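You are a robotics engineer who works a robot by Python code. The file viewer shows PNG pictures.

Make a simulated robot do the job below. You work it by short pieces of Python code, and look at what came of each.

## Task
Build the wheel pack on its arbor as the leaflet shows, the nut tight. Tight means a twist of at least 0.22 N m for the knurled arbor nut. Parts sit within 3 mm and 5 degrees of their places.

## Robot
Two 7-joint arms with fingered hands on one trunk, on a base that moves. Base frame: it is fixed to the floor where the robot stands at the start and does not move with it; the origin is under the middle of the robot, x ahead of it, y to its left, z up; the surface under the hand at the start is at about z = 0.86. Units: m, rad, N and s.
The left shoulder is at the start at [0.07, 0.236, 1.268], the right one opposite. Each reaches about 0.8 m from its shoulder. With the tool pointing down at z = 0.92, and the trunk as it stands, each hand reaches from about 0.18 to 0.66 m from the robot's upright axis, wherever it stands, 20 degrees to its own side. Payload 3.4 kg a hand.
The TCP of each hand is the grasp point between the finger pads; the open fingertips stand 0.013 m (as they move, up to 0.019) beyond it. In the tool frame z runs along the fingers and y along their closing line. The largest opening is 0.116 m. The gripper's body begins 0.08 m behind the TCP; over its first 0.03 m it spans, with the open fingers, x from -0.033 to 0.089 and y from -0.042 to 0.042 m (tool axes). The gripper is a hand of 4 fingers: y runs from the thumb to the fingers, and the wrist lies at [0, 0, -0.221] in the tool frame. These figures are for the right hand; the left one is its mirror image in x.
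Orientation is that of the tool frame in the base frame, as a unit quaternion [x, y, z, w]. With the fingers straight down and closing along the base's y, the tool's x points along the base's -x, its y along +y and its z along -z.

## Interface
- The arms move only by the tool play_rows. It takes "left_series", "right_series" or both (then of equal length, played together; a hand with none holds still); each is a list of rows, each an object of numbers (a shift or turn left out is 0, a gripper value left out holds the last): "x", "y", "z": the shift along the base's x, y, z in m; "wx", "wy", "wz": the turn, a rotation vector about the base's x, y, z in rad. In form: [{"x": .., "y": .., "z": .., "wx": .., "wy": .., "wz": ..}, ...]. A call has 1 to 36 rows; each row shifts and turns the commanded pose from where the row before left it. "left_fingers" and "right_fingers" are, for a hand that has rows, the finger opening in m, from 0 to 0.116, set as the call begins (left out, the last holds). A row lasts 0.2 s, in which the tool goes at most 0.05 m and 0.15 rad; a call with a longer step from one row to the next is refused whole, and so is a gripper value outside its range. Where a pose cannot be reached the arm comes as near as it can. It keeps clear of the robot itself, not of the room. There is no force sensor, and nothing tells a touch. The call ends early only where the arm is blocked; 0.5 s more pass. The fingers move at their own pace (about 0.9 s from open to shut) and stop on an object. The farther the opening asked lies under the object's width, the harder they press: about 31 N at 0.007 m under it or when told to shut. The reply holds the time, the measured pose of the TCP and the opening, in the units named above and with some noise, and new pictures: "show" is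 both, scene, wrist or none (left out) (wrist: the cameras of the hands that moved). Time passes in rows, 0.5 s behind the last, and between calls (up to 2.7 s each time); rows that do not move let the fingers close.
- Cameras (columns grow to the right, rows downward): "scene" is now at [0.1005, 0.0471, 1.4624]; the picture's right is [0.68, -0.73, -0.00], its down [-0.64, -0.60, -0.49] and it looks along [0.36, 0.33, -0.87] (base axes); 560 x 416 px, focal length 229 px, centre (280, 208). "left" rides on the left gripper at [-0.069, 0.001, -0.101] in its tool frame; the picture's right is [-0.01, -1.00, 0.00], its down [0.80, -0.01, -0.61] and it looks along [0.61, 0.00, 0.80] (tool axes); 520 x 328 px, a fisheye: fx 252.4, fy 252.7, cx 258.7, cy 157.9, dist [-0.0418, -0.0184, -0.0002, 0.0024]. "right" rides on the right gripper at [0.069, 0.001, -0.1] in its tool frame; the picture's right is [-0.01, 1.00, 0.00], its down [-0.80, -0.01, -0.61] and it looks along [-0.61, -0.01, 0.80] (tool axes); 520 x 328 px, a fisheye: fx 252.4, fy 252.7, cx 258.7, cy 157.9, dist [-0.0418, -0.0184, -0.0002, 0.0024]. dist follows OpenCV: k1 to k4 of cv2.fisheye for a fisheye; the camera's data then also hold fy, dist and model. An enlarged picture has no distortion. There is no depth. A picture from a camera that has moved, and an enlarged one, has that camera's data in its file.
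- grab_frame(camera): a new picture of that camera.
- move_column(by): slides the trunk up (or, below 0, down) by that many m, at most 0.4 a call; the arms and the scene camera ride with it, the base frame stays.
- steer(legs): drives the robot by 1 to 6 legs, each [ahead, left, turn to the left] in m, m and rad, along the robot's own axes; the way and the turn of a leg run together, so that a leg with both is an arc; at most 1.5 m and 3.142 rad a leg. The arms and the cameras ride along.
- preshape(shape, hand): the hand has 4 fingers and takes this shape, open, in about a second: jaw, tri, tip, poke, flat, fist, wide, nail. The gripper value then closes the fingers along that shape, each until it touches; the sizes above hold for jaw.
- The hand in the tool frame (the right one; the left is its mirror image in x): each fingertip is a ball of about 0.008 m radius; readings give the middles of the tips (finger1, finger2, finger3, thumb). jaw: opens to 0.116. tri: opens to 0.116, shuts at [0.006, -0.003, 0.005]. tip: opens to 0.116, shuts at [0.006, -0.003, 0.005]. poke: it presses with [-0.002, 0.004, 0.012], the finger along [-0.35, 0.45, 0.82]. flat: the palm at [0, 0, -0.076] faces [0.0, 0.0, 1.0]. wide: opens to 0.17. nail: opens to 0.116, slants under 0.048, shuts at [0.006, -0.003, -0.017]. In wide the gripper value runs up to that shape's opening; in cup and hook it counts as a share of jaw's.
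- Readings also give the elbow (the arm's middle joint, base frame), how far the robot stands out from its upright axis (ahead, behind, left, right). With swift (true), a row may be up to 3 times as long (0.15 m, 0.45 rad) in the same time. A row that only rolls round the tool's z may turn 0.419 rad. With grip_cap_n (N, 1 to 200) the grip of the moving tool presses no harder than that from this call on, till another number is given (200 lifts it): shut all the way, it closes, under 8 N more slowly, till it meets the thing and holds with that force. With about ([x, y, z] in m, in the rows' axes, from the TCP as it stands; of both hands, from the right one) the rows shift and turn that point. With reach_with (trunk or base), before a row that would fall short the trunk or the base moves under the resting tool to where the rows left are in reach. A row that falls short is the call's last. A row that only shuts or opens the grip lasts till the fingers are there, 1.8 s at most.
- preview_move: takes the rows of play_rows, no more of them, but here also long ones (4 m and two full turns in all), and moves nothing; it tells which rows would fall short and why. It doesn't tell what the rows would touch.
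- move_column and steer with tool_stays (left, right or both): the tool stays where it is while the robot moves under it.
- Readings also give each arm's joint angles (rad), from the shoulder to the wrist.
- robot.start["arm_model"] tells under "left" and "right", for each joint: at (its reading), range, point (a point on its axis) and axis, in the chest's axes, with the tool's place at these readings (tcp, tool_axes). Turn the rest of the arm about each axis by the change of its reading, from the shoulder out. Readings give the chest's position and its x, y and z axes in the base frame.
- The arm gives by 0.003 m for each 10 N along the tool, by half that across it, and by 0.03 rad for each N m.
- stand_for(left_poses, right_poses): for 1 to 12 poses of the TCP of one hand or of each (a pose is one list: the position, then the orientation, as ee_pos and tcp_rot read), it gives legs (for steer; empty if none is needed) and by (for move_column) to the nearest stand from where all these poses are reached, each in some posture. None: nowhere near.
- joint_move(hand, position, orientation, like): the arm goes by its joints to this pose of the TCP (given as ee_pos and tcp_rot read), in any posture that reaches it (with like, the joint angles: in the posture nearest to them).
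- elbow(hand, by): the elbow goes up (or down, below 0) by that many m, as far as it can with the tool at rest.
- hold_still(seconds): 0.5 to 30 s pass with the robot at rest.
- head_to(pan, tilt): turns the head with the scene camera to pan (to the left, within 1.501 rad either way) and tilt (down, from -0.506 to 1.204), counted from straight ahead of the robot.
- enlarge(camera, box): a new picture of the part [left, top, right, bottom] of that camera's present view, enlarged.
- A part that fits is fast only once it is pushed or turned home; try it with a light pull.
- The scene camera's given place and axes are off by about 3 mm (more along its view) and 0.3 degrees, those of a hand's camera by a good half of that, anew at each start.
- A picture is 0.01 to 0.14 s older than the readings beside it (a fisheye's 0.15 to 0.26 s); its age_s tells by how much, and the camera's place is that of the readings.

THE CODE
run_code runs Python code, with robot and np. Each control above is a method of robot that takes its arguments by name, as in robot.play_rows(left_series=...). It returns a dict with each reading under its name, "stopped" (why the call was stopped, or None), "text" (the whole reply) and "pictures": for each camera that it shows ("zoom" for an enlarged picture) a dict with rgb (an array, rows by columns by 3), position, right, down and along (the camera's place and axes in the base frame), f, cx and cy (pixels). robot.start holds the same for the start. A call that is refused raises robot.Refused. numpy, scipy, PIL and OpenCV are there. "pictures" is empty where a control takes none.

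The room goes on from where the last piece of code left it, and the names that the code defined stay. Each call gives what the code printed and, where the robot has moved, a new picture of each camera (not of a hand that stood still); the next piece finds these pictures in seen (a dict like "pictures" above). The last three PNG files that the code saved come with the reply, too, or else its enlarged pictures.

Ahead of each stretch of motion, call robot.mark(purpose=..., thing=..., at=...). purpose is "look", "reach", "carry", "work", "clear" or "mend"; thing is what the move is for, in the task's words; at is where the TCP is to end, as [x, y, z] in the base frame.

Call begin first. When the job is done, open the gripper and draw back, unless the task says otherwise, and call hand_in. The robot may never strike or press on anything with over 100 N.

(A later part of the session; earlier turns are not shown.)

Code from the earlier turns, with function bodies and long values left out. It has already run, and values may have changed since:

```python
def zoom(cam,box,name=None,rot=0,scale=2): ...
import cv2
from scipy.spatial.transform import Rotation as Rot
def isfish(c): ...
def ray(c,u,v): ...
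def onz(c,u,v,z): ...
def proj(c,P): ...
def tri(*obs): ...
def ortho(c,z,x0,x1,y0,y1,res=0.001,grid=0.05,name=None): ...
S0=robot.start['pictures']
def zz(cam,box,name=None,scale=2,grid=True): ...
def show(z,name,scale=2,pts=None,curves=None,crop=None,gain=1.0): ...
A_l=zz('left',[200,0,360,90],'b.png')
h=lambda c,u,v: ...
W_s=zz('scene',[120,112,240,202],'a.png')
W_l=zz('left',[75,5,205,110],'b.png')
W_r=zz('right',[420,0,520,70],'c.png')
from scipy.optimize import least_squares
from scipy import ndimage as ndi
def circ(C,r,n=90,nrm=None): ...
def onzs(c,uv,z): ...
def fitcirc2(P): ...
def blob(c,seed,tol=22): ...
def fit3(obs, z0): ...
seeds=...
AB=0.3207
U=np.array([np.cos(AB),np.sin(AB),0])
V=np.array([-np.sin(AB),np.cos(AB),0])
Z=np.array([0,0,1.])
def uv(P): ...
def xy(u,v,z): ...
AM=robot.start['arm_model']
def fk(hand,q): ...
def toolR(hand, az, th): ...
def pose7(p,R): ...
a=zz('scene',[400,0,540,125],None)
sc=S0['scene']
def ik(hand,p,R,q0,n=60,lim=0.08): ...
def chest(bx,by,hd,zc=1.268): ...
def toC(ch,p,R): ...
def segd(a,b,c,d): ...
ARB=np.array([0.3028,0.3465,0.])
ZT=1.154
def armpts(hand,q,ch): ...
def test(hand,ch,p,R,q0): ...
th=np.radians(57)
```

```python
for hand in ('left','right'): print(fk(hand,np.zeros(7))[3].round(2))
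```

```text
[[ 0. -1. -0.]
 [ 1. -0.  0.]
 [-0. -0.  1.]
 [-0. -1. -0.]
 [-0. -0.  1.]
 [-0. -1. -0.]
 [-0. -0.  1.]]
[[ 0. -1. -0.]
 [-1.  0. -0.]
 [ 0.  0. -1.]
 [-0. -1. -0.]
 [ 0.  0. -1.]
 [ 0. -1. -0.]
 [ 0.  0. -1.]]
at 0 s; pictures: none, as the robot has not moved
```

```python
import warnings; warnings.filterwarnings('ignore')
E0=np.array([0.029,0,-0.2734]);F0=np.array([-0.029,0,-0.3035]);R0=np.array([[0,1,0],[1,0,0],[0,0,-1.]])
LO,HI=np.array(AM['left']['range']).T
_q4=np.linspace(0.21,2.6,400);_w=E0+Rot.from_euler('y',-_q4[:,None]).apply(F0);_d=np.linalg.norm(_w,axis=1)
PSI=np.radians(np.arange(-180,180,5.))
def ikall(hand,p,R,psi=PSI):
    s=1 if hand=='left' else -1
    S=np.array([0.068,0.236*s,0]);W=p-0.221*R[:,2];d=np.linalg.norm(W-S)
    if d>_d[0] or d<_d[-1]: return None
    q4=np.interp(-d,-_d,_q4);R4=Rot.from_euler('y',-q4);w0=E0+R4.apply(F0)
    a=w0/np.linalg.norm(w0);b=E0-a*(E0@a);b/=np.linalg.norm(b);B0=np.c_[a,b,np.cross(a,b)]
    n=(W-S)/d;e1=-Z+n*n[2];e1/=np.linalg.norm(e1);e2=np.cross(n,e1)*s
    bb=np.outer(np.cos(psi),e1)+np.outer(np.sin(psi),e2)
    B=np.stack([np.tile(n,(len(psi),1)),bb,np.cross(n,bb)],-1);R3=B@B0.T
    e=Rot.from_matrix(R3).as_euler('YXZ');qa=e*[-1,s,s]
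    qb=np.c_[qa[:,0]+np.pi,np.pi-qa[:,1],qa[:,2]+np.pi]
    Rw=np.transpose(R3@R4.as_matrix(),(0,2,1))@R@R0.T
    e=Rot.from_matrix(Rw).as_euler('ZYZ');wa=e*[s,-1,s];wb=np.c_[wa[:,0]+np.pi,-wa[:,1],wa[:,2]+np.pi]
    Q=np.vstack([np.c_[x,np.full(len(psi),q4),y] for x in (qa,qb) for y in (wa,wb)]);Q=(Q+np.pi)%(2*np.pi)-np.pi
    El=np.tile(S+R3@E0,(4,1));mg=np.minimum(Q-LO,HI-Q).min(1)
    return Q,El,mg,np.tile(psi,4),S,W
def best(hand,ch,p,R,verbose=False):
    o=ikall(hand,*toC(ch,p,R))
    if o is None: return -1,None
    Q,El,mg,ps,S,W=o;s=1 if hand=='left' else -1
    Ew=El@ch[1].T+ch[0];Sw=ch[1]@S+ch[0];Ww=ch[1]@W+ch[0]
    sc=np.minimum(mg,0.5)
    sc=np.minimum(sc,(Ew[:,2]-1.0)*5);sc=np.minimum(sc,(El[:,1]*s-0.15+np.maximum(El[:,0]-0.2,0)*2)*5)
    t=np.linspace(0,1,8)[:,None,None];P=np.concatenate([Sw+t*(Ew-Sw),Ew+t*(Ww-Ew)])
    dd=np.sqrt((P[...,0]-ARB[0])**2+(P[...,1]-ARB[1])**2+np.maximum(P[...,2]-ZT,0)**2).min(0)
    sc=np.minimum(sc,(dd-0.09)*5)
    i=sc.argmax()
    return sc[i],(Q[i].round(2),uv(Ew[i]).round(2),round(np.degrees(ps[i])))
o=ikall('left',np.array(AM['left']['tcp']),np.array(AM['left']['tool_axes']).T);i=np.abs(o[0]-AM['left']['at']).sum(1).argmin();print(o[0][i],AM['left']['at'],np.degrees(o[3][i]))
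o=ikall('right',np.array(AM['right']['tcp']),np.array(AM['right']['tool_axes']).T);i=np.abs(o[0]-AM['right']['at']).sum(1).argmin();print(o[0][i],AM['right']['at'],np.degrees(o[3][i]))
res=[]
for bu in (-0.1,-0.05,0,0.05,0.1,0.15):
  for bv in (0.1,0.2,0.3,0.4,0.5):
    for hd in (0.32,0,-0.3,-0.6):
      b=xy(bu,bv,0);ch=chest(b[0],b[1],hd,1.268)
      sa=max((min(best('left',ch,ARB+z*Z,toolR('left',AB+az,th))[0] for z in (1.19,1.05,0.925)),az) for az in (-0.5,-0.9,-1.3,-1.7,-2.1))
      sr=max((best('left',ch,xy(0.80,0.225,0.895),toolR('left',AB+az,th))[0],az) for az in (0,-0.3,-0.6))
      res.append((round(sa[0],2),sa[1],round(sr[0],2),sr[1],bu,bv,hd))
res.sort(key=lambda r:-min(r[0],r[2]));[print(np.array(r)) for r in res[:8]]
res.sort(key=lambda r:-r[0]);[print(np.array(r)) for r in res[:25]];
```

```text
[ 0.6767345   2.3124345  -0.02766552  2.23874783 -0.6449693   1.72286227
 -1.1074761 ] [0.67527, 2.34049, -0.04433, 2.23437, -0.636, 1.70868, -1.13516] 115.0
[ 1.86255322  0.0087968  -1.31130653  1.34683218  1.80704501 -1.8792212
 -0.15702447] [1.8764, 0.00314, -1.32889, 1.33518, 1.8223, -1.86768, -0.16301] 90.0
[ 0.42 -2.1   0.5  -0.6   0.    0.4  -0.3 ]
[ 0.48 -2.1   0.4  -0.6   0.    0.2   0.  ]
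[ 0.48 -2.1   0.4  -0.6   0.05  0.5  -0.3 ]
[ 0.38 -2.1   0.49 -0.6   0.1   0.1   0.32]
[ 0.38 -2.1   0.5  -0.6   0.1   0.4   0.  ]
[ 0.47 -2.1   0.37 -0.6  -0.05  0.2  -0.3 ]
[ 0.37 -2.1   0.5  -0.6  -0.05  0.4  -0.6 ]
[ 0.37 -2.1   0.5  -0.6   0.    0.5  -0.6 ]
[ 0.48 -2.1   0.4  -0.6   0.    0.2   0.  ]
[ 0.48 -2.1   0.4  -0.6   0.05  0.5  -0.3 ]
[ 0.48 -2.1   0.35 -0.6  -0.05  0.3  -0.3 ]
[ 0.48 -2.1   0.26 -0.3  -0.1   0.3  -0.6 ]
[ 0.48 -2.1   0.2  -0.6   0.15  0.5   0.  ]
[ 0.48 -2.1   0.18 -0.6   0.1   0.3   0.32]
[ 0.48 -1.7  -1.    0.   -0.1   0.1   0.32]
[ 0.48 -1.7  -1.    0.   -0.1   0.1   0.  ]
[ 0.48 -1.7  -1.    0.   -0.1   0.2   0.32]
[ 0.48 -1.7  -1.    0.   -0.1   0.2   0.  ]
[ 0.48 -1.7  -1.    0.   -0.1   0.3   0.32]
[ 0.48 -2.1  -1.    0.   -0.1   0.3   0.  ]
[ 0.48 -2.1  -1.    0.   -0.1   0.3  -0.3 ]
[ 0.48 -0.9  -1.    0.   -0.1   0.4   0.32]
[ 0.48 -2.1  -1.    0.   -0.1   0.4   0.  ]
[ 0.48 -1.7  -1.    0.   -0.1   0.4  -0.3 ]
[ 0.48 -2.1  -1.    0.   -0.1   0.4  -0.6 ]
[ 0.48 -1.3  -1.    0.   -0.1   0.5   0.  ]
[ 0.48 -1.7  -1.    0.   -0.1   0.5  -0.3 ]
[ 0.48 -2.1  -1.    0.   -0.1   0.5  -0.6 ]
[ 0.48 -1.7  -1.    0.   -0.05  0.1   0.32]
[ 0.48 -1.7  -1.    0.   -0.05  0.1   0.  ]
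[ 0.48 -1.7  -1.    0.   -0.05  0.2   0.32]
[ 0.48 -2.1  -1.    0.   -0.05  0.2   0.  ]
[ 0.48 -1.3  -1.    0.   -0.05  0.3   0.32]
at 0 s; pictures: none, as the robot has not moved
```

```python
from scipy.spatial.transform import Slerp
from scipy.interpolate import PchipInterpolator
ST=dict(robot.start)
def upd(r):
    for k,v in r.items():
        if k not in ('pictures',): ST[k]=v
    return r
def pose(hand): return np.array(ST[hand+'_ee_pos'],float),Rot.from_quat(ST[hand+'_tcp_rot']).as_matrix()
def nowchest(): return np.array(ST['chest position']),np.array(ST['chest axes']).T
def path(start,wps,v=0.04,w=0.12,vend=0.012,v0=0.015,n=None,rnd=0.03):
    # rounded polyline through (p,R) waypoints -> list of poses, eased at both ends
    P=[start[0]]+[np.asarray(a[0],float) for a in wps];Rs=Rot.from_matrix([start[1]]+[a[1] for a in wps])
    L=[max(np.linalg.norm(P[i+1]-P[i]),(Rs[i+1]*Rs[i].inv()).magnitude()*v/w,1e-6) for i in range(len(wps))]
    s=np.r_[0,np.cumsum(L)];ss=np.linspace(0,s[-1],600)
    X=np.c_[tuple(np.interp(ss,s,np.array(P)[:,k]) for k in range(3))];Q=Slerp(s,Rs)(np.clip(ss,0,s[-1])).as_quat()
    for i in range(1,len(Q)):
        if Q[i]@Q[i-1]<0: Q[i]*=-1
    X=np.c_[X,Q]
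    if len(wps)>1 and rnd>0:
        k=int(min(rnd/(ss[1]-ss[0]),150));
        if k>1:
            Xp=np.vstack([2*X[0]-X[k:0:-1],X,2*X[-1]-X[-2:-k-2:-1]]);X=ndi.uniform_filter1d(Xp,2*k+1,axis=0)[k:-k]
    acc=v*0.35
    vel=np.minimum(v,np.minimum(np.sqrt(min(v0,v)**2*0.5+2*acc*ss),np.sqrt(min(vend,v)**2*0.5+2*acc*0.6*(s[-1]-ss))))
    T=np.r_[0,np.cumsum(np.diff(ss)/vel[1:])];N=n or max(1,int(np.ceil(T[-1])))
    tt=np.linspace(0,T[-1],N+1)[1:];Y=np.c_[tuple(np.interp(tt,T,X[:,k]) for k in range(7))]
    out=[(y[:3],Rot.from_quat(y[3:]).as_matrix()) for y in Y];out[-1]=(P[-1],Rs[-1].as_matrix())
    return out
def rows(start,poses):
    out=[];p0,R0_=start
    for p,R in poses:
        d=p-p0;w=Rot.from_matrix(R@R0_.T).as_rotvec();out.append(dict(zip(('x','y','z','wx','wy','wz'),map(float,np.r_[d,w]))));p0,R0_=p,R
    return out
st=pose('right')
r=robot.preview_move(right_series=rows(st,path(st,[(np.array([0.25,-0.3,1.15]),st[1])])));print(r['text'],r.keys())
for i in range(3):
    g=robot.grab_frame(camera='left');print(g.keys(),g['pictures']['left']['position'],g['pictures']['left']['along'])
z=zz('scene',[400,0,540,125])
def boxpts(c,ax,hs):
    E=[];t=np.linspace(-1,1,12)
    for k in range(3):
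        i,j=[m for m in range(3) if m!=k]
        for a in(-1,1):
            for b in(-1,1): E.append(c+np.outer(t,ax[k]*hs[k])+a*hs[i]*ax[i]+b*hs[j]*ax[j])
    return np.vstack(E)
p,R=st;al=np.array([-0.61,0,0.8]);dn=np.array([-0.8,0,-0.61])
cb=boxpts(np.array([0.069,0,-0.1])-al*0.012,[al,dn,np.array([0,1.,0])],[0.011,0.011,0.011])
bb=boxpts(np.array([0,0,-0.1]),np.eye(3),[0.033,0.042,0.023])
show(z,'a.png',curves=[cb@R.T+p,bb@R.T+p],pts=np.array(ST['right_fingertips'])@R.T+p,gain=1.3)
```

```text
right hand would fall short: row 11, 12, 13 (row 11: joint 4 at its end (1 is at the shoulder); short by 0.029 m and 0.0 rad; the last pose is in reach with the trunk moved by -0.05 m; with reach_with the robot looks for a place from which the rows are in reach)
right fingertips at the last pose, as now bent (base frame): [[0.23, -0.235, 1.145], [0.268, -0.235, 1.145], [0.268, -0.367, 1.145], [0.23, -0.367, 1.145]] dict_keys(['stopped', 'text', 'right hand would fall short', 'right fingertips at the last pose, as now bent (base frame)', 'pictures'])
dict_keys(['stopped', 'text', 'taken', 'pictures']) [0.323  0.3253 1.3767] [-0.6084 -0.0075 -0.7936]
dict_keys(['stopped', 'text', 'taken', 'pictures']) [0.323  0.3253 1.3767] [-0.6084 -0.0075 -0.7936]
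dict_keys(['stopped', 'text', 'taken', 'pictures']) [0.323  0.3253 1.3767] [-0.6084 -0.0075 -0.7936]
at 0 s; pictures: scene, a.png
```

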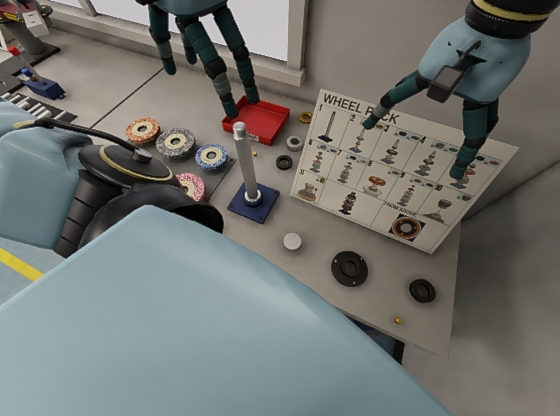

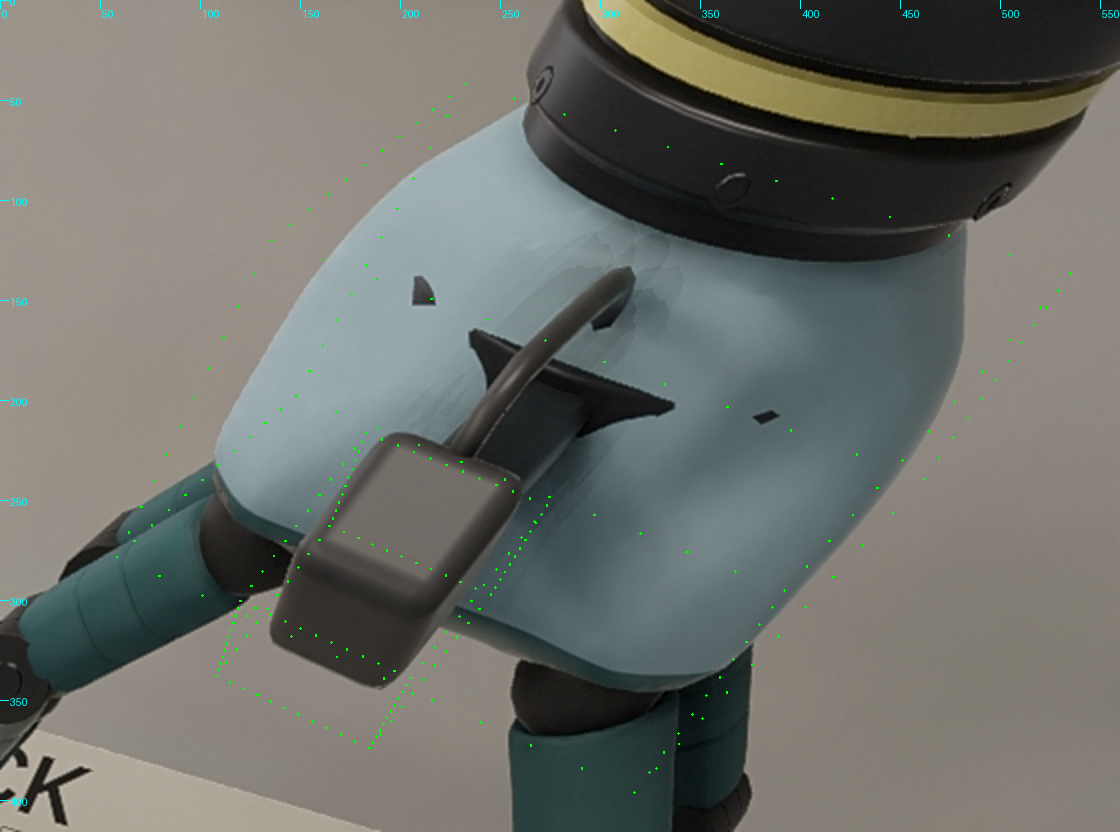

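```python
th=np.radians(55)
TIP={'left':np.array([0.019,0,0.005]),'right':np.array([-0.019,0,0.005])}
def gp(hand,C,az,th=np.radians(55)):
    R=toolR(hand,AB+az,th);return np.asarray(C,float)-R@TIP[hand],R
WH={'pink':(0.322,0.423),'white':(0.322,0.561),'green':(0.322,0.699),'blue':(0.471,0.423),'grey':(0.471,0.561),'orange':(0.471,0.699)}
res=[]
for bu in (0.0,0.04,0.08,0.12):
  for bv in (0.25,0.3,0.35,0.4,0.45):
    for hd in (0.15,0,-0.15,-0.3):
     for zc in (1.268,1.33):
      b=xy(bu,bv,0);ch=chest(b[0],b[1],hd,zc)
      sr=best('left',ch,*gp('left',xy(0.80,0.225,0.879),-1.0))[0]
      if sr<0.2: continue
      sa=max((min(best('left',ch,*gp('left',ARB+z*Z,az))[0] for z in (1.18,1.12,0.91)),az) for az in (-1.7,-1.9,-2.1,-2.3))
      sw=[max((min(best('left',ch,*gp('left',xy(*w,z),az))[0] for z in (0.9,0.98)),az) for az in (-0.785,-2.356)) for w in WH.values()]
      res.append((round(min(sr,sa[0],min(sw)[0]),2),round(sr,2),round(sa[0],2),sa[1],bu,bv,hd,zc,*[round(s[1],1) for s in sw]))
res.sort(key=lambda r:-r[0]);np.set_printoptions(suppress=True,linewidth=160)
print(np.array(res[:20]))
```

```text
[[ 0.35   0.5    0.35  -2.3    0.     0.25  -0.3    1.268 -2.4   -2.4   -2.4   -2.4   -0.8   -0.8  ]
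 [ 0.28   0.37   0.28  -2.3    0.12   0.25   0.15   1.33  -2.4   -2.4   -0.8   -2.4   -2.4   -0.8  ]
 [ 0.27   0.45   0.39  -2.3    0.     0.3   -0.3    1.268 -2.4   -2.4   -2.4   -2.4   -2.4   -0.8  ]
 [ 0.26   0.5    0.3   -2.3    0.04   0.25  -0.15   1.268 -2.4   -2.4   -2.4   -2.4   -2.4   -0.8  ]
 [ 0.25   0.3    0.31  -2.3    0.04   0.35  -0.3    1.33  -2.4   -2.4   -2.4   -2.4   -2.4   -0.8  ]
 [ 0.23   0.5    0.23  -2.3    0.04   0.3   -0.3    1.33  -2.4   -2.4   -2.4   -2.4   -2.4   -0.8  ]
 [ 0.21   0.5    0.21  -2.3    0.08   0.3   -0.15   1.33  -2.4   -2.4   -2.4   -2.4   -2.4   -0.8  ]
 [ 0.19   0.5    0.19  -2.3    0.04   0.25  -0.3    1.268 -2.4   -2.4   -2.4   -2.4   -2.4   -0.8  ]
 [ 0.19   0.5    0.19  -2.3    0.04   0.25  -0.3    1.33  -2.4   -2.4   -2.4   -2.4   -0.8   -0.8  ]
 [ 0.19   0.5    0.36  -2.3    0.04   0.3   -0.15   1.268 -2.4   -2.4   -2.4   -2.4   -2.4   -0.8  ]
 [ 0.19   0.5    0.28  -2.3    0.08   0.25   0.     1.268 -2.4   -2.4   -2.4   -2.4   -2.4   -0.8  ]
 [ 0.19   0.47   0.31  -2.3    0.08   0.35  -0.15   1.33  -2.4   -2.4   -2.4   -2.4   -2.4   -0.8  ]
 [ 0.17   0.5    0.21  -2.3    0.12   0.3    0.     1.33  -2.4   -2.4   -0.8   -2.4   -2.4   -0.8  ]
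 [ 0.16   0.37   0.42  -2.3    0.04   0.35  -0.15   1.268 -2.4   -2.4   -2.4   -2.4   -2.4   -0.8  ]
 [ 0.16   0.5    0.32  -2.3    0.12   0.35   0.     1.33  -2.4   -2.4   -2.4   -2.4   -2.4   -2.4  ]
 [ 0.15   0.5    0.23  -2.3    0.04   0.3   -0.3    1.268 -2.4   -2.4   -2.4   -2.4   -2.4   -0.8  ]
 [ 0.15   0.5    0.15  -2.3    0.08   0.25  -0.15   1.33  -2.4   -2.4   -0.8   -2.4   -2.4   -0.8  ]
 [ 0.15   0.31   0.42  -2.3    0.08   0.45  -0.3    1.33  -2.4   -2.4   -2.4   -2.4   -2.4   -2.4  ]
 [ 0.14   0.5    0.15  -2.3    0.08   0.25  -0.15   1.268 -2.4   -2.4   -2.4   -2.4   -2.4   -0.8  ]
 [ 0.14   0.5    0.36  -2.3    0.08   0.3    0.     1.268 -2.4   -2.4   -2.4   -2.4   -2.4   -0.8  ]]
at 0 s; pictures: none, as the robot has not moved
```

```python
for z in (0.2,0.3,0.4): print(z,onz(A_l,615/2,795/2,z).round(3),onz(A_l,860/2,795/2,z).round(3),onz(A_l,485/2,880/2,z).round(3))
b=xy(0.10,0.32,0);print(b);ch=chest(b[0],b[1],0)
print(best('left',ch,*gp('left',xy(0.80,0.225,0.879),-1.0)))
print(best('left',ch,*gp('left',xy(0.74,0.30,1.10),-1.0)))
for az in (-1.9,-2.1,-2.3):print(az,[best('left',ch,*gp('left',ARB+z*Z,az)) for z in (1.18,1.12,0.91)])
```

```text
0.2 [-0.085  0.092  0.2  ] [-0.083 -0.133  0.2  ] [-0.167  0.205  0.2  ]
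0.3 [-0.05   0.111  0.3  ] [-0.048 -0.094  0.3  ] [-0.125  0.215  0.3  ]
0.4 [-0.015  0.131  0.4  ] [-0.014 -0.055  0.4  ] [-0.084  0.226  0.4  ]
[-0.0059724   0.33520789  0.        ]
(np.float64(0.5), (array([ 0.83,  0.38, -0.9 ,  0.87,  1.45, -0.51,  0.83]), array([0.46, 0.53, 1.1 ]), 55))
(np.float64(0.5), (array([ 0.64,  0.63, -0.34,  1.75,  1.06, -1.18,  1.36]), array([0.44, 0.62, 1.1 ]), 40))
-1.9 [(np.float64(0.07206705849613781), (array([ 0.51,  0.16, -0.25,  2.44,  1.37, -1.89,  1.37]), array([0.4 , 0.51, 1.05]), 15)), (np.float64(0.04699364739001188), (array([ 0.24,  0.12, -0.24,  2.47,  1.21, -1.88,  1.13]), array([0.34, 0.52, 1.01]), 10)), (np.float64(0.36258701254463555), (array([ 0.17,  0.84, -0.83,  2.15,  1.36, -0.85,  0.69]), array([0.35, 0.68, 1.08]), 55))]
-2.1 [(np.float64(0.2050337495579444), (array([ 0.61,  0.31, -0.32,  2.31,  1.6 , -1.77,  1.23]), array([0.43, 0.54, 1.07]), 25)), (np.float64(0.18223077728778092), (array([ 0.4 ,  0.35, -0.33,  2.33,  1.49, -1.73,  1.04]), array([0.39, 0.56, 1.04]), 25)), (np.float64(0.4211520485932116), (array([ 0.37,  0.82, -0.96,  2.04,  1.58, -0.95,  0.48]), array([0.38, 0.67, 1.08]), 60))]
-2.3 [(np.float64(0.34349987442697794), (array([ 0.78,  0.49, -0.5 ,  2.17,  1.85, -1.62,  1.03]), array([0.46, 0.57, 1.11]), 40)), (np.float64(0.32228923712625024), (array([ 0.56,  0.46, -0.47,  2.19,  1.7 , -1.66,  0.89]), array([0.42, 0.58, 1.07]), 35)), (np.float64(0.4211520485932114), (array([ 0.58,  0.79, -1.12,  1.91,  1.76, -1.05,  0.29]), array([0.41, 0.65, 1.1 ]), 65))]
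at 0 s; pictures: none, as the robot has not moved
```

```python
def brief(hand=None):
    for hd in ([hand] if hand else ['left','right']):
        p,R=pose(hd);c=p+R@TIP[hd]
        print(hd,'tcp',p.round(4),'pinch uv',uv(c),'tilt %.1f'%np.degrees(np.arccos(-R[2,2])),'w',ST[hd+'_grip_width'],'q',ST[hd+'_joint angles'],'elb',uv(np.array(ST[hd+'_elbow'])).round(2))
    print('t',ST['t'],'base',ST['robot x, y, heading'],'chest',ST['chest position'],'stopped',ST['stopped'])
robot.mark(purpose='reach',thing='brass ring',at=[0.69,0.466,0.895])
r=upd(robot.steer(legs=[[-0.005,0.333,0.0]]));print(r['text'])
```

```text
t: 2.9
left_ee_pos: [0.2438, 0.6674, 1.2767]
left_tcp_rot: [-0.005, 1.0, -0.002, 0.0]
left_grip_width: 0.1161
left_shape: jaw
left_fingertips: [[-0.0198, 0.0665, 0.0046], [0.019, 0.0652, 0.0052], [0.019, -0.0657, 0.0056], [-0.0195, -0.0662, 0.0047]]
left_joint angles: [0.675, 2.339, -0.045, 2.232, -0.635, 1.71, -1.136]
left_elbow: [-0.0356, 0.7679, 1.4314]
right_ee_pos: [0.4, 0.4146, 1.2298]
right_tcp_rot: [-0.005, 1.0, -0.002, -0.001]
right_grip_width: 0.1157
right_shape: jaw
right_fingertips: [[0.0194, 0.0656, 0.0054], [-0.0189, 0.0665, 0.0047], [-0.0189, -0.0661, 0.0054], [0.0189, -0.0666, 0.0048]]
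right_joint angles: [1.876, 0.002, -1.33, 1.332, 1.822, -1.869, -0.164]
right_elbow: [0.3237, 0.129, 1.3565]
trunk travel left (down, up): [-0.775, 0.165]
robot x, y, heading: [-0.0076, 0.3374, 0.01]
stands out: [0.447, 0.263, 0.513, 0.29]
chest position: [-0.0043, 0.3406, 1.2673]
chest axes: [[1.0, 0.0092, -0.0018], [-0.0092, 1.0, -0.0028], [0.0018, 0.0028, 1.0]]
head pan, tilt: [0.754, 1.059]
at 3 s; pictures: scene, right, left
```

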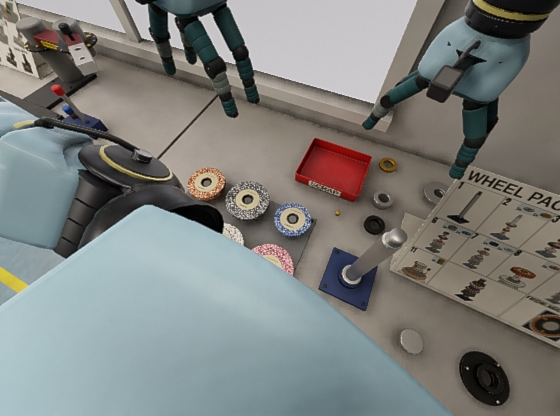

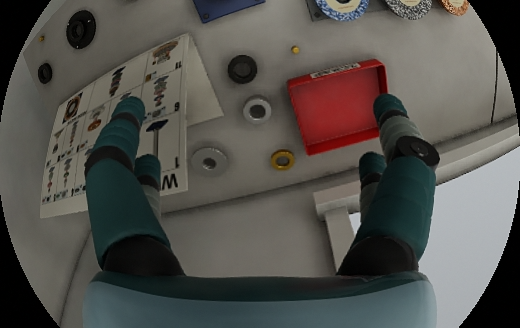

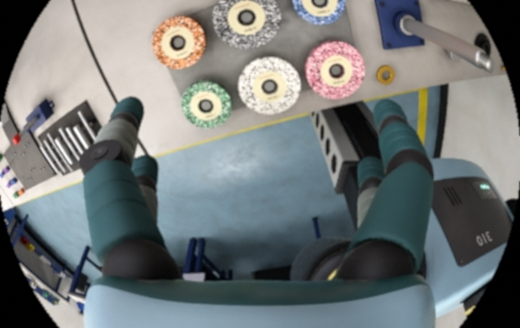

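```python
S1=dict(seen)
B_r=zz('right',[170,45,330,190],'a.png')
B_s=zz('scene',[330,145,450,235],'b.png')
B_l=zz('left',[150,0,370,130],'c.png')
```

```text
at 3 s; pictures: a.png, b.png, c.png
```

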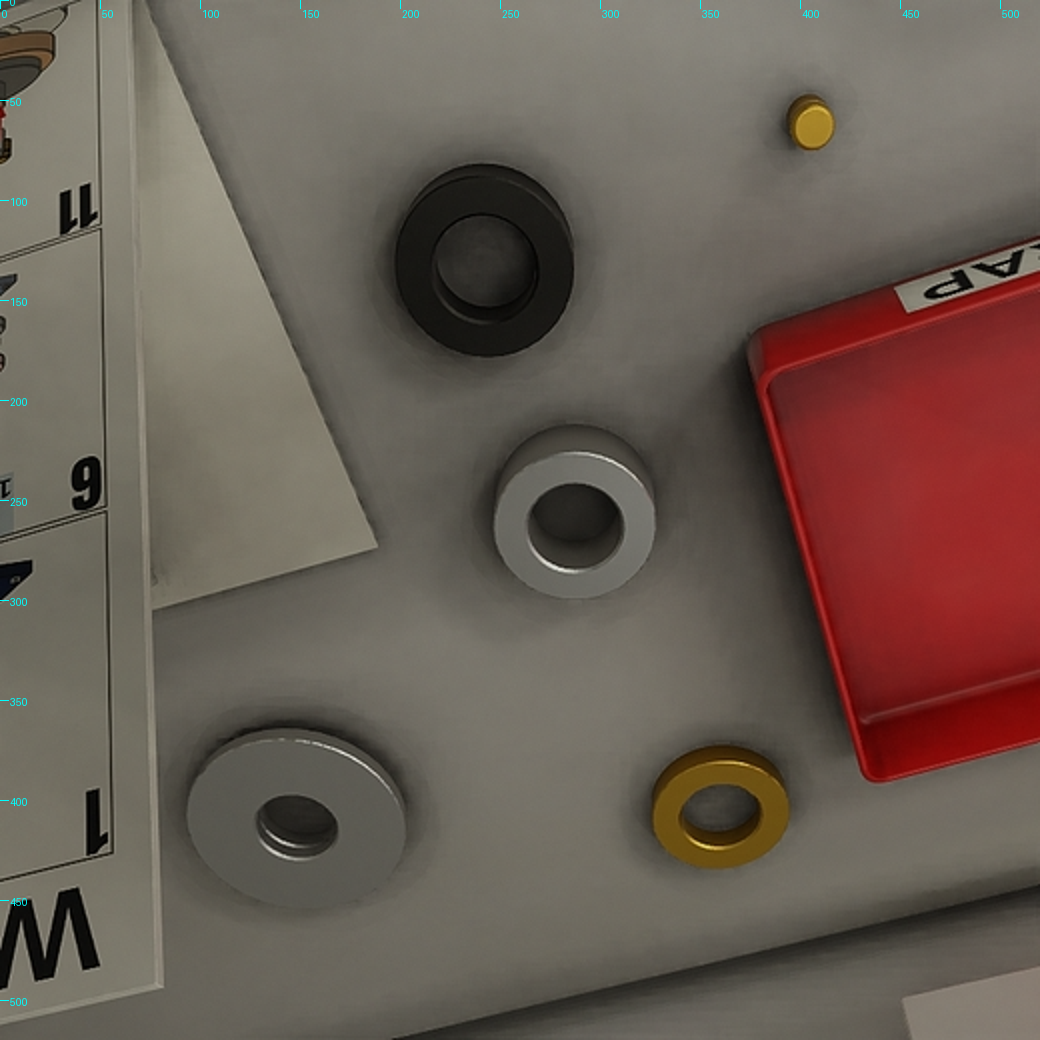

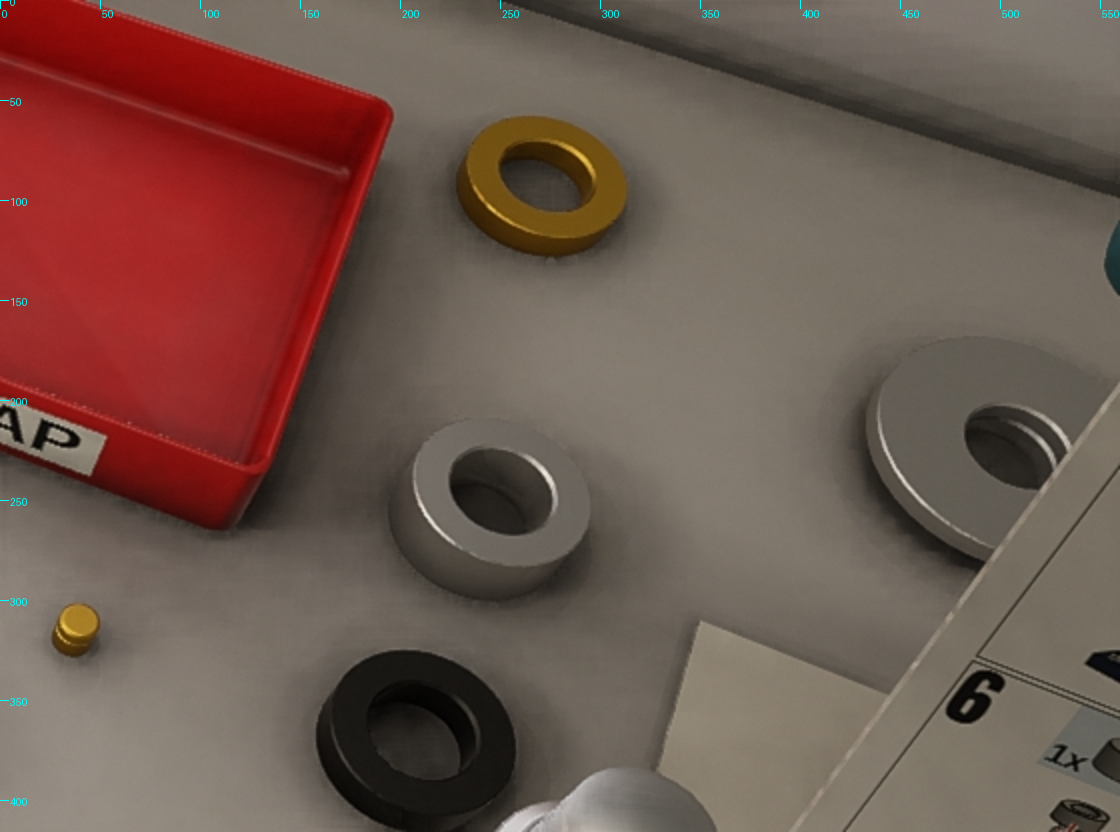

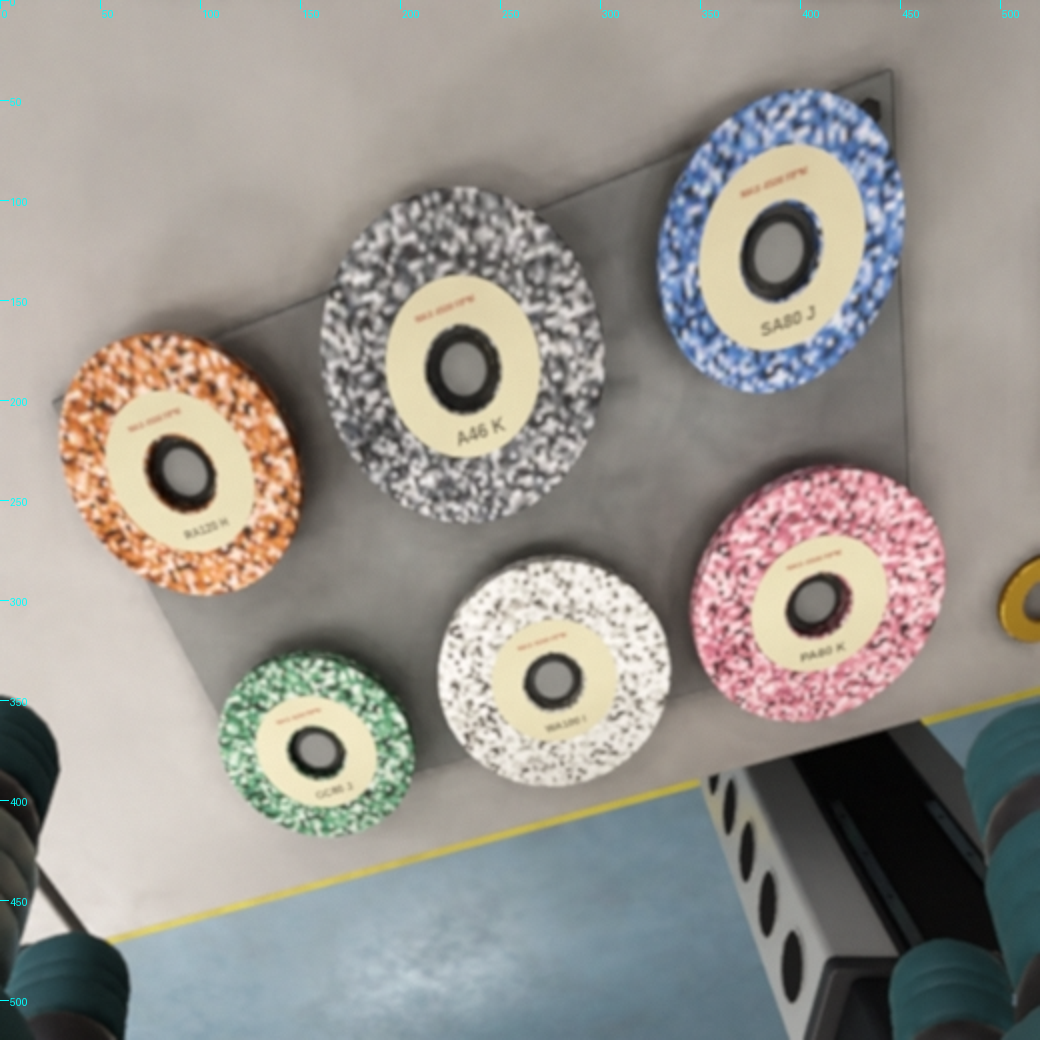

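```python
seeds={'orange':[(W_l,(72,320)),(B_l,(65,245))],'grey':[(W_l,(205,270)),(B_l,(203,185))],'blue':[(W_l,(355,190)),(B_l,(360,130))],'pink':[(W_l,(458,385)),(B_l,(385,305))],'green':[(W_l,(210,480)),(B_l,(137,372))],'white':[(W_l,(272,420)),(B_l,(255,338))]}
WP={}
for n,o in seeds.items():
    obs=[(c,blob(c,s)) for c,s in o];x,e=fit3(obs,0.91);WP[n]=x
    print(n,x,e,uv(x[:3]))
def edges(c,C,r,k=4,arc=None,nrm=None,n=120,sig=0.8,sign=0):
    P=circ(C,r,n,nrm);P2=circ(C,r*1.02,n,nrm);a=proj(c,P);t=np.roll(a,-1,0)-np.roll(a,1,0);d=np.c_[t[:,1],-t[:,0]];d/=np.linalg.norm(d,axis=1)[:,None]
    d*=np.sign(((proj(c,P2)-a)*d).sum(1))[:,None]
    img=ndi.gaussian_filter(np.sqrt(c['rgb'].astype(float)),(sig,sig,0));s=np.arange(-k,k+0.01,0.25);out=[]
    H,Wd=img.shape[:2]
    for i in range(n):
        if arc is not None and not arc(P[i]-C): continue
        q=a[i]+np.outer(s,d[i])
        if q.min()<2 or q[:,0].max()>Wd-2 or q[:,1].max()>H-2: continue
        pr=np.stack([ndi.map_coordinates(img[...,ch],[q[:,1]-0.5,q[:,0]-0.5],order=1) for ch in range(3)],1)
        g=np.gradient(ndi.gaussian_filter1d(pr,2,axis=0,mode='nearest'),axis=0)
        g=np.linalg.norm(g,axis=1) if sign==0 else sign*g.sum(1)
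        j=g.argmax()
        if 1<j<len(s)-2: out.append(q[j])
    return np.array(out)
for n,(a,b) in {'ring':((720,815),(547,176)),'silver':((575,526),(501,492)),'black1':((484,268),(422,729)),'flange':((297,826),(1020,445)),'cap1':((812,127),(80,621)),'trayFR':((872,778),(388,106)),'trayNR':((765,378),(262,468)),'foot':((377,547),(700,621))}.items():
    P,e=tri(h(B_r,*a),h(B_s,*b));print(n,P.round(4),uv(P),np.round(e,4))
print('leaf TL',uv(tri(h(B_r,162,987),(sc,320,89))[0]))
ortho(B_r,0.882,0.4,0.85,0.15,0.6,res=0.0004,name='a.png')
```

```text
orange [0.226  0.8219 0.8993 0.0338] 0.00048 [0.4736 0.7088 0.8993]
grey [0.2703 0.6873 0.8999 0.0337] 0.00027 [0.4732 0.5671 0.8999]
blue [0.3146 0.5529 0.8974 0.0333] 0.00032 [0.4729 0.4255 0.8974]
pink [0.1708 0.5055 0.9011 0.0334] 0.00029 [0.3214 0.4259 0.9011]
green [0.0822 0.7743 0.8969 0.0339] 0.00046 [0.3221 0.7089 0.8969]
white [0.1262 0.6397 0.8974 0.0347] 0.00056 [0.3214 0.5673 0.8974]
ring [0.6583 0.4641 0.9132] [0.771  0.233  0.9132] [0.0007 0.0007]
silver [0.5453 0.4105 0.9059] [0.6469 0.2177 0.9059] [0.0013 0.0013]
black1 [0.4667 0.3839 0.8941] [0.5639 0.2172 0.8941] [0.0011 0.0011]
flange [0.6764 0.3027 0.9003] [0.7373 0.0741 0.9003] [0.0028 0.0028]
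cap1 [0.428  0.4787 0.891 ] [0.5571 0.3194 0.891 ] [0.0004 0.0004]
trayFR [0.622  0.5123 0.9387] [0.7518 0.2901 0.9387] [0.0001 0.0001]
trayNR [0.4881 0.466  0.9248] [0.6101 0.2883 0.9248] [0.0012 0.0012]
foot [0.5657 0.3418 0.8823] [0.6446 0.146  0.8823] [0.0014 0.0014]
leaf TL [0.6164 0.1427 1.1227]
at 3 s; pictures: a.png
```

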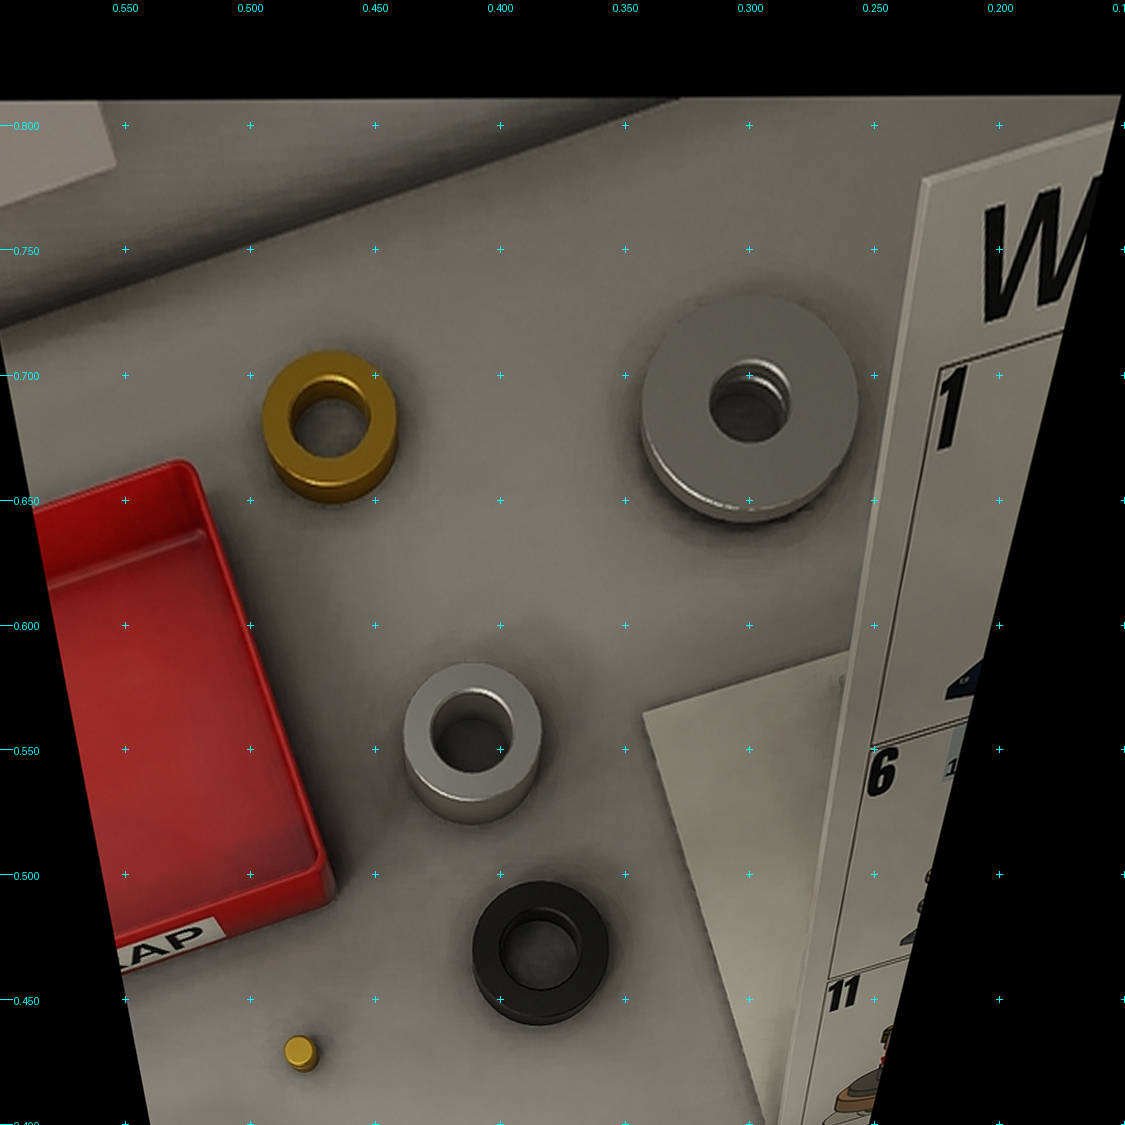

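```python
C_s=zz('scene',[295,205,435,360],'a.png')
C_l=zz('left',[360,0,490,95],'b.png')
C_r=zz('right',[190,0,335,65],'c.png')
```

```text
at 3 s; pictures: a.png, b.png, c.png
```

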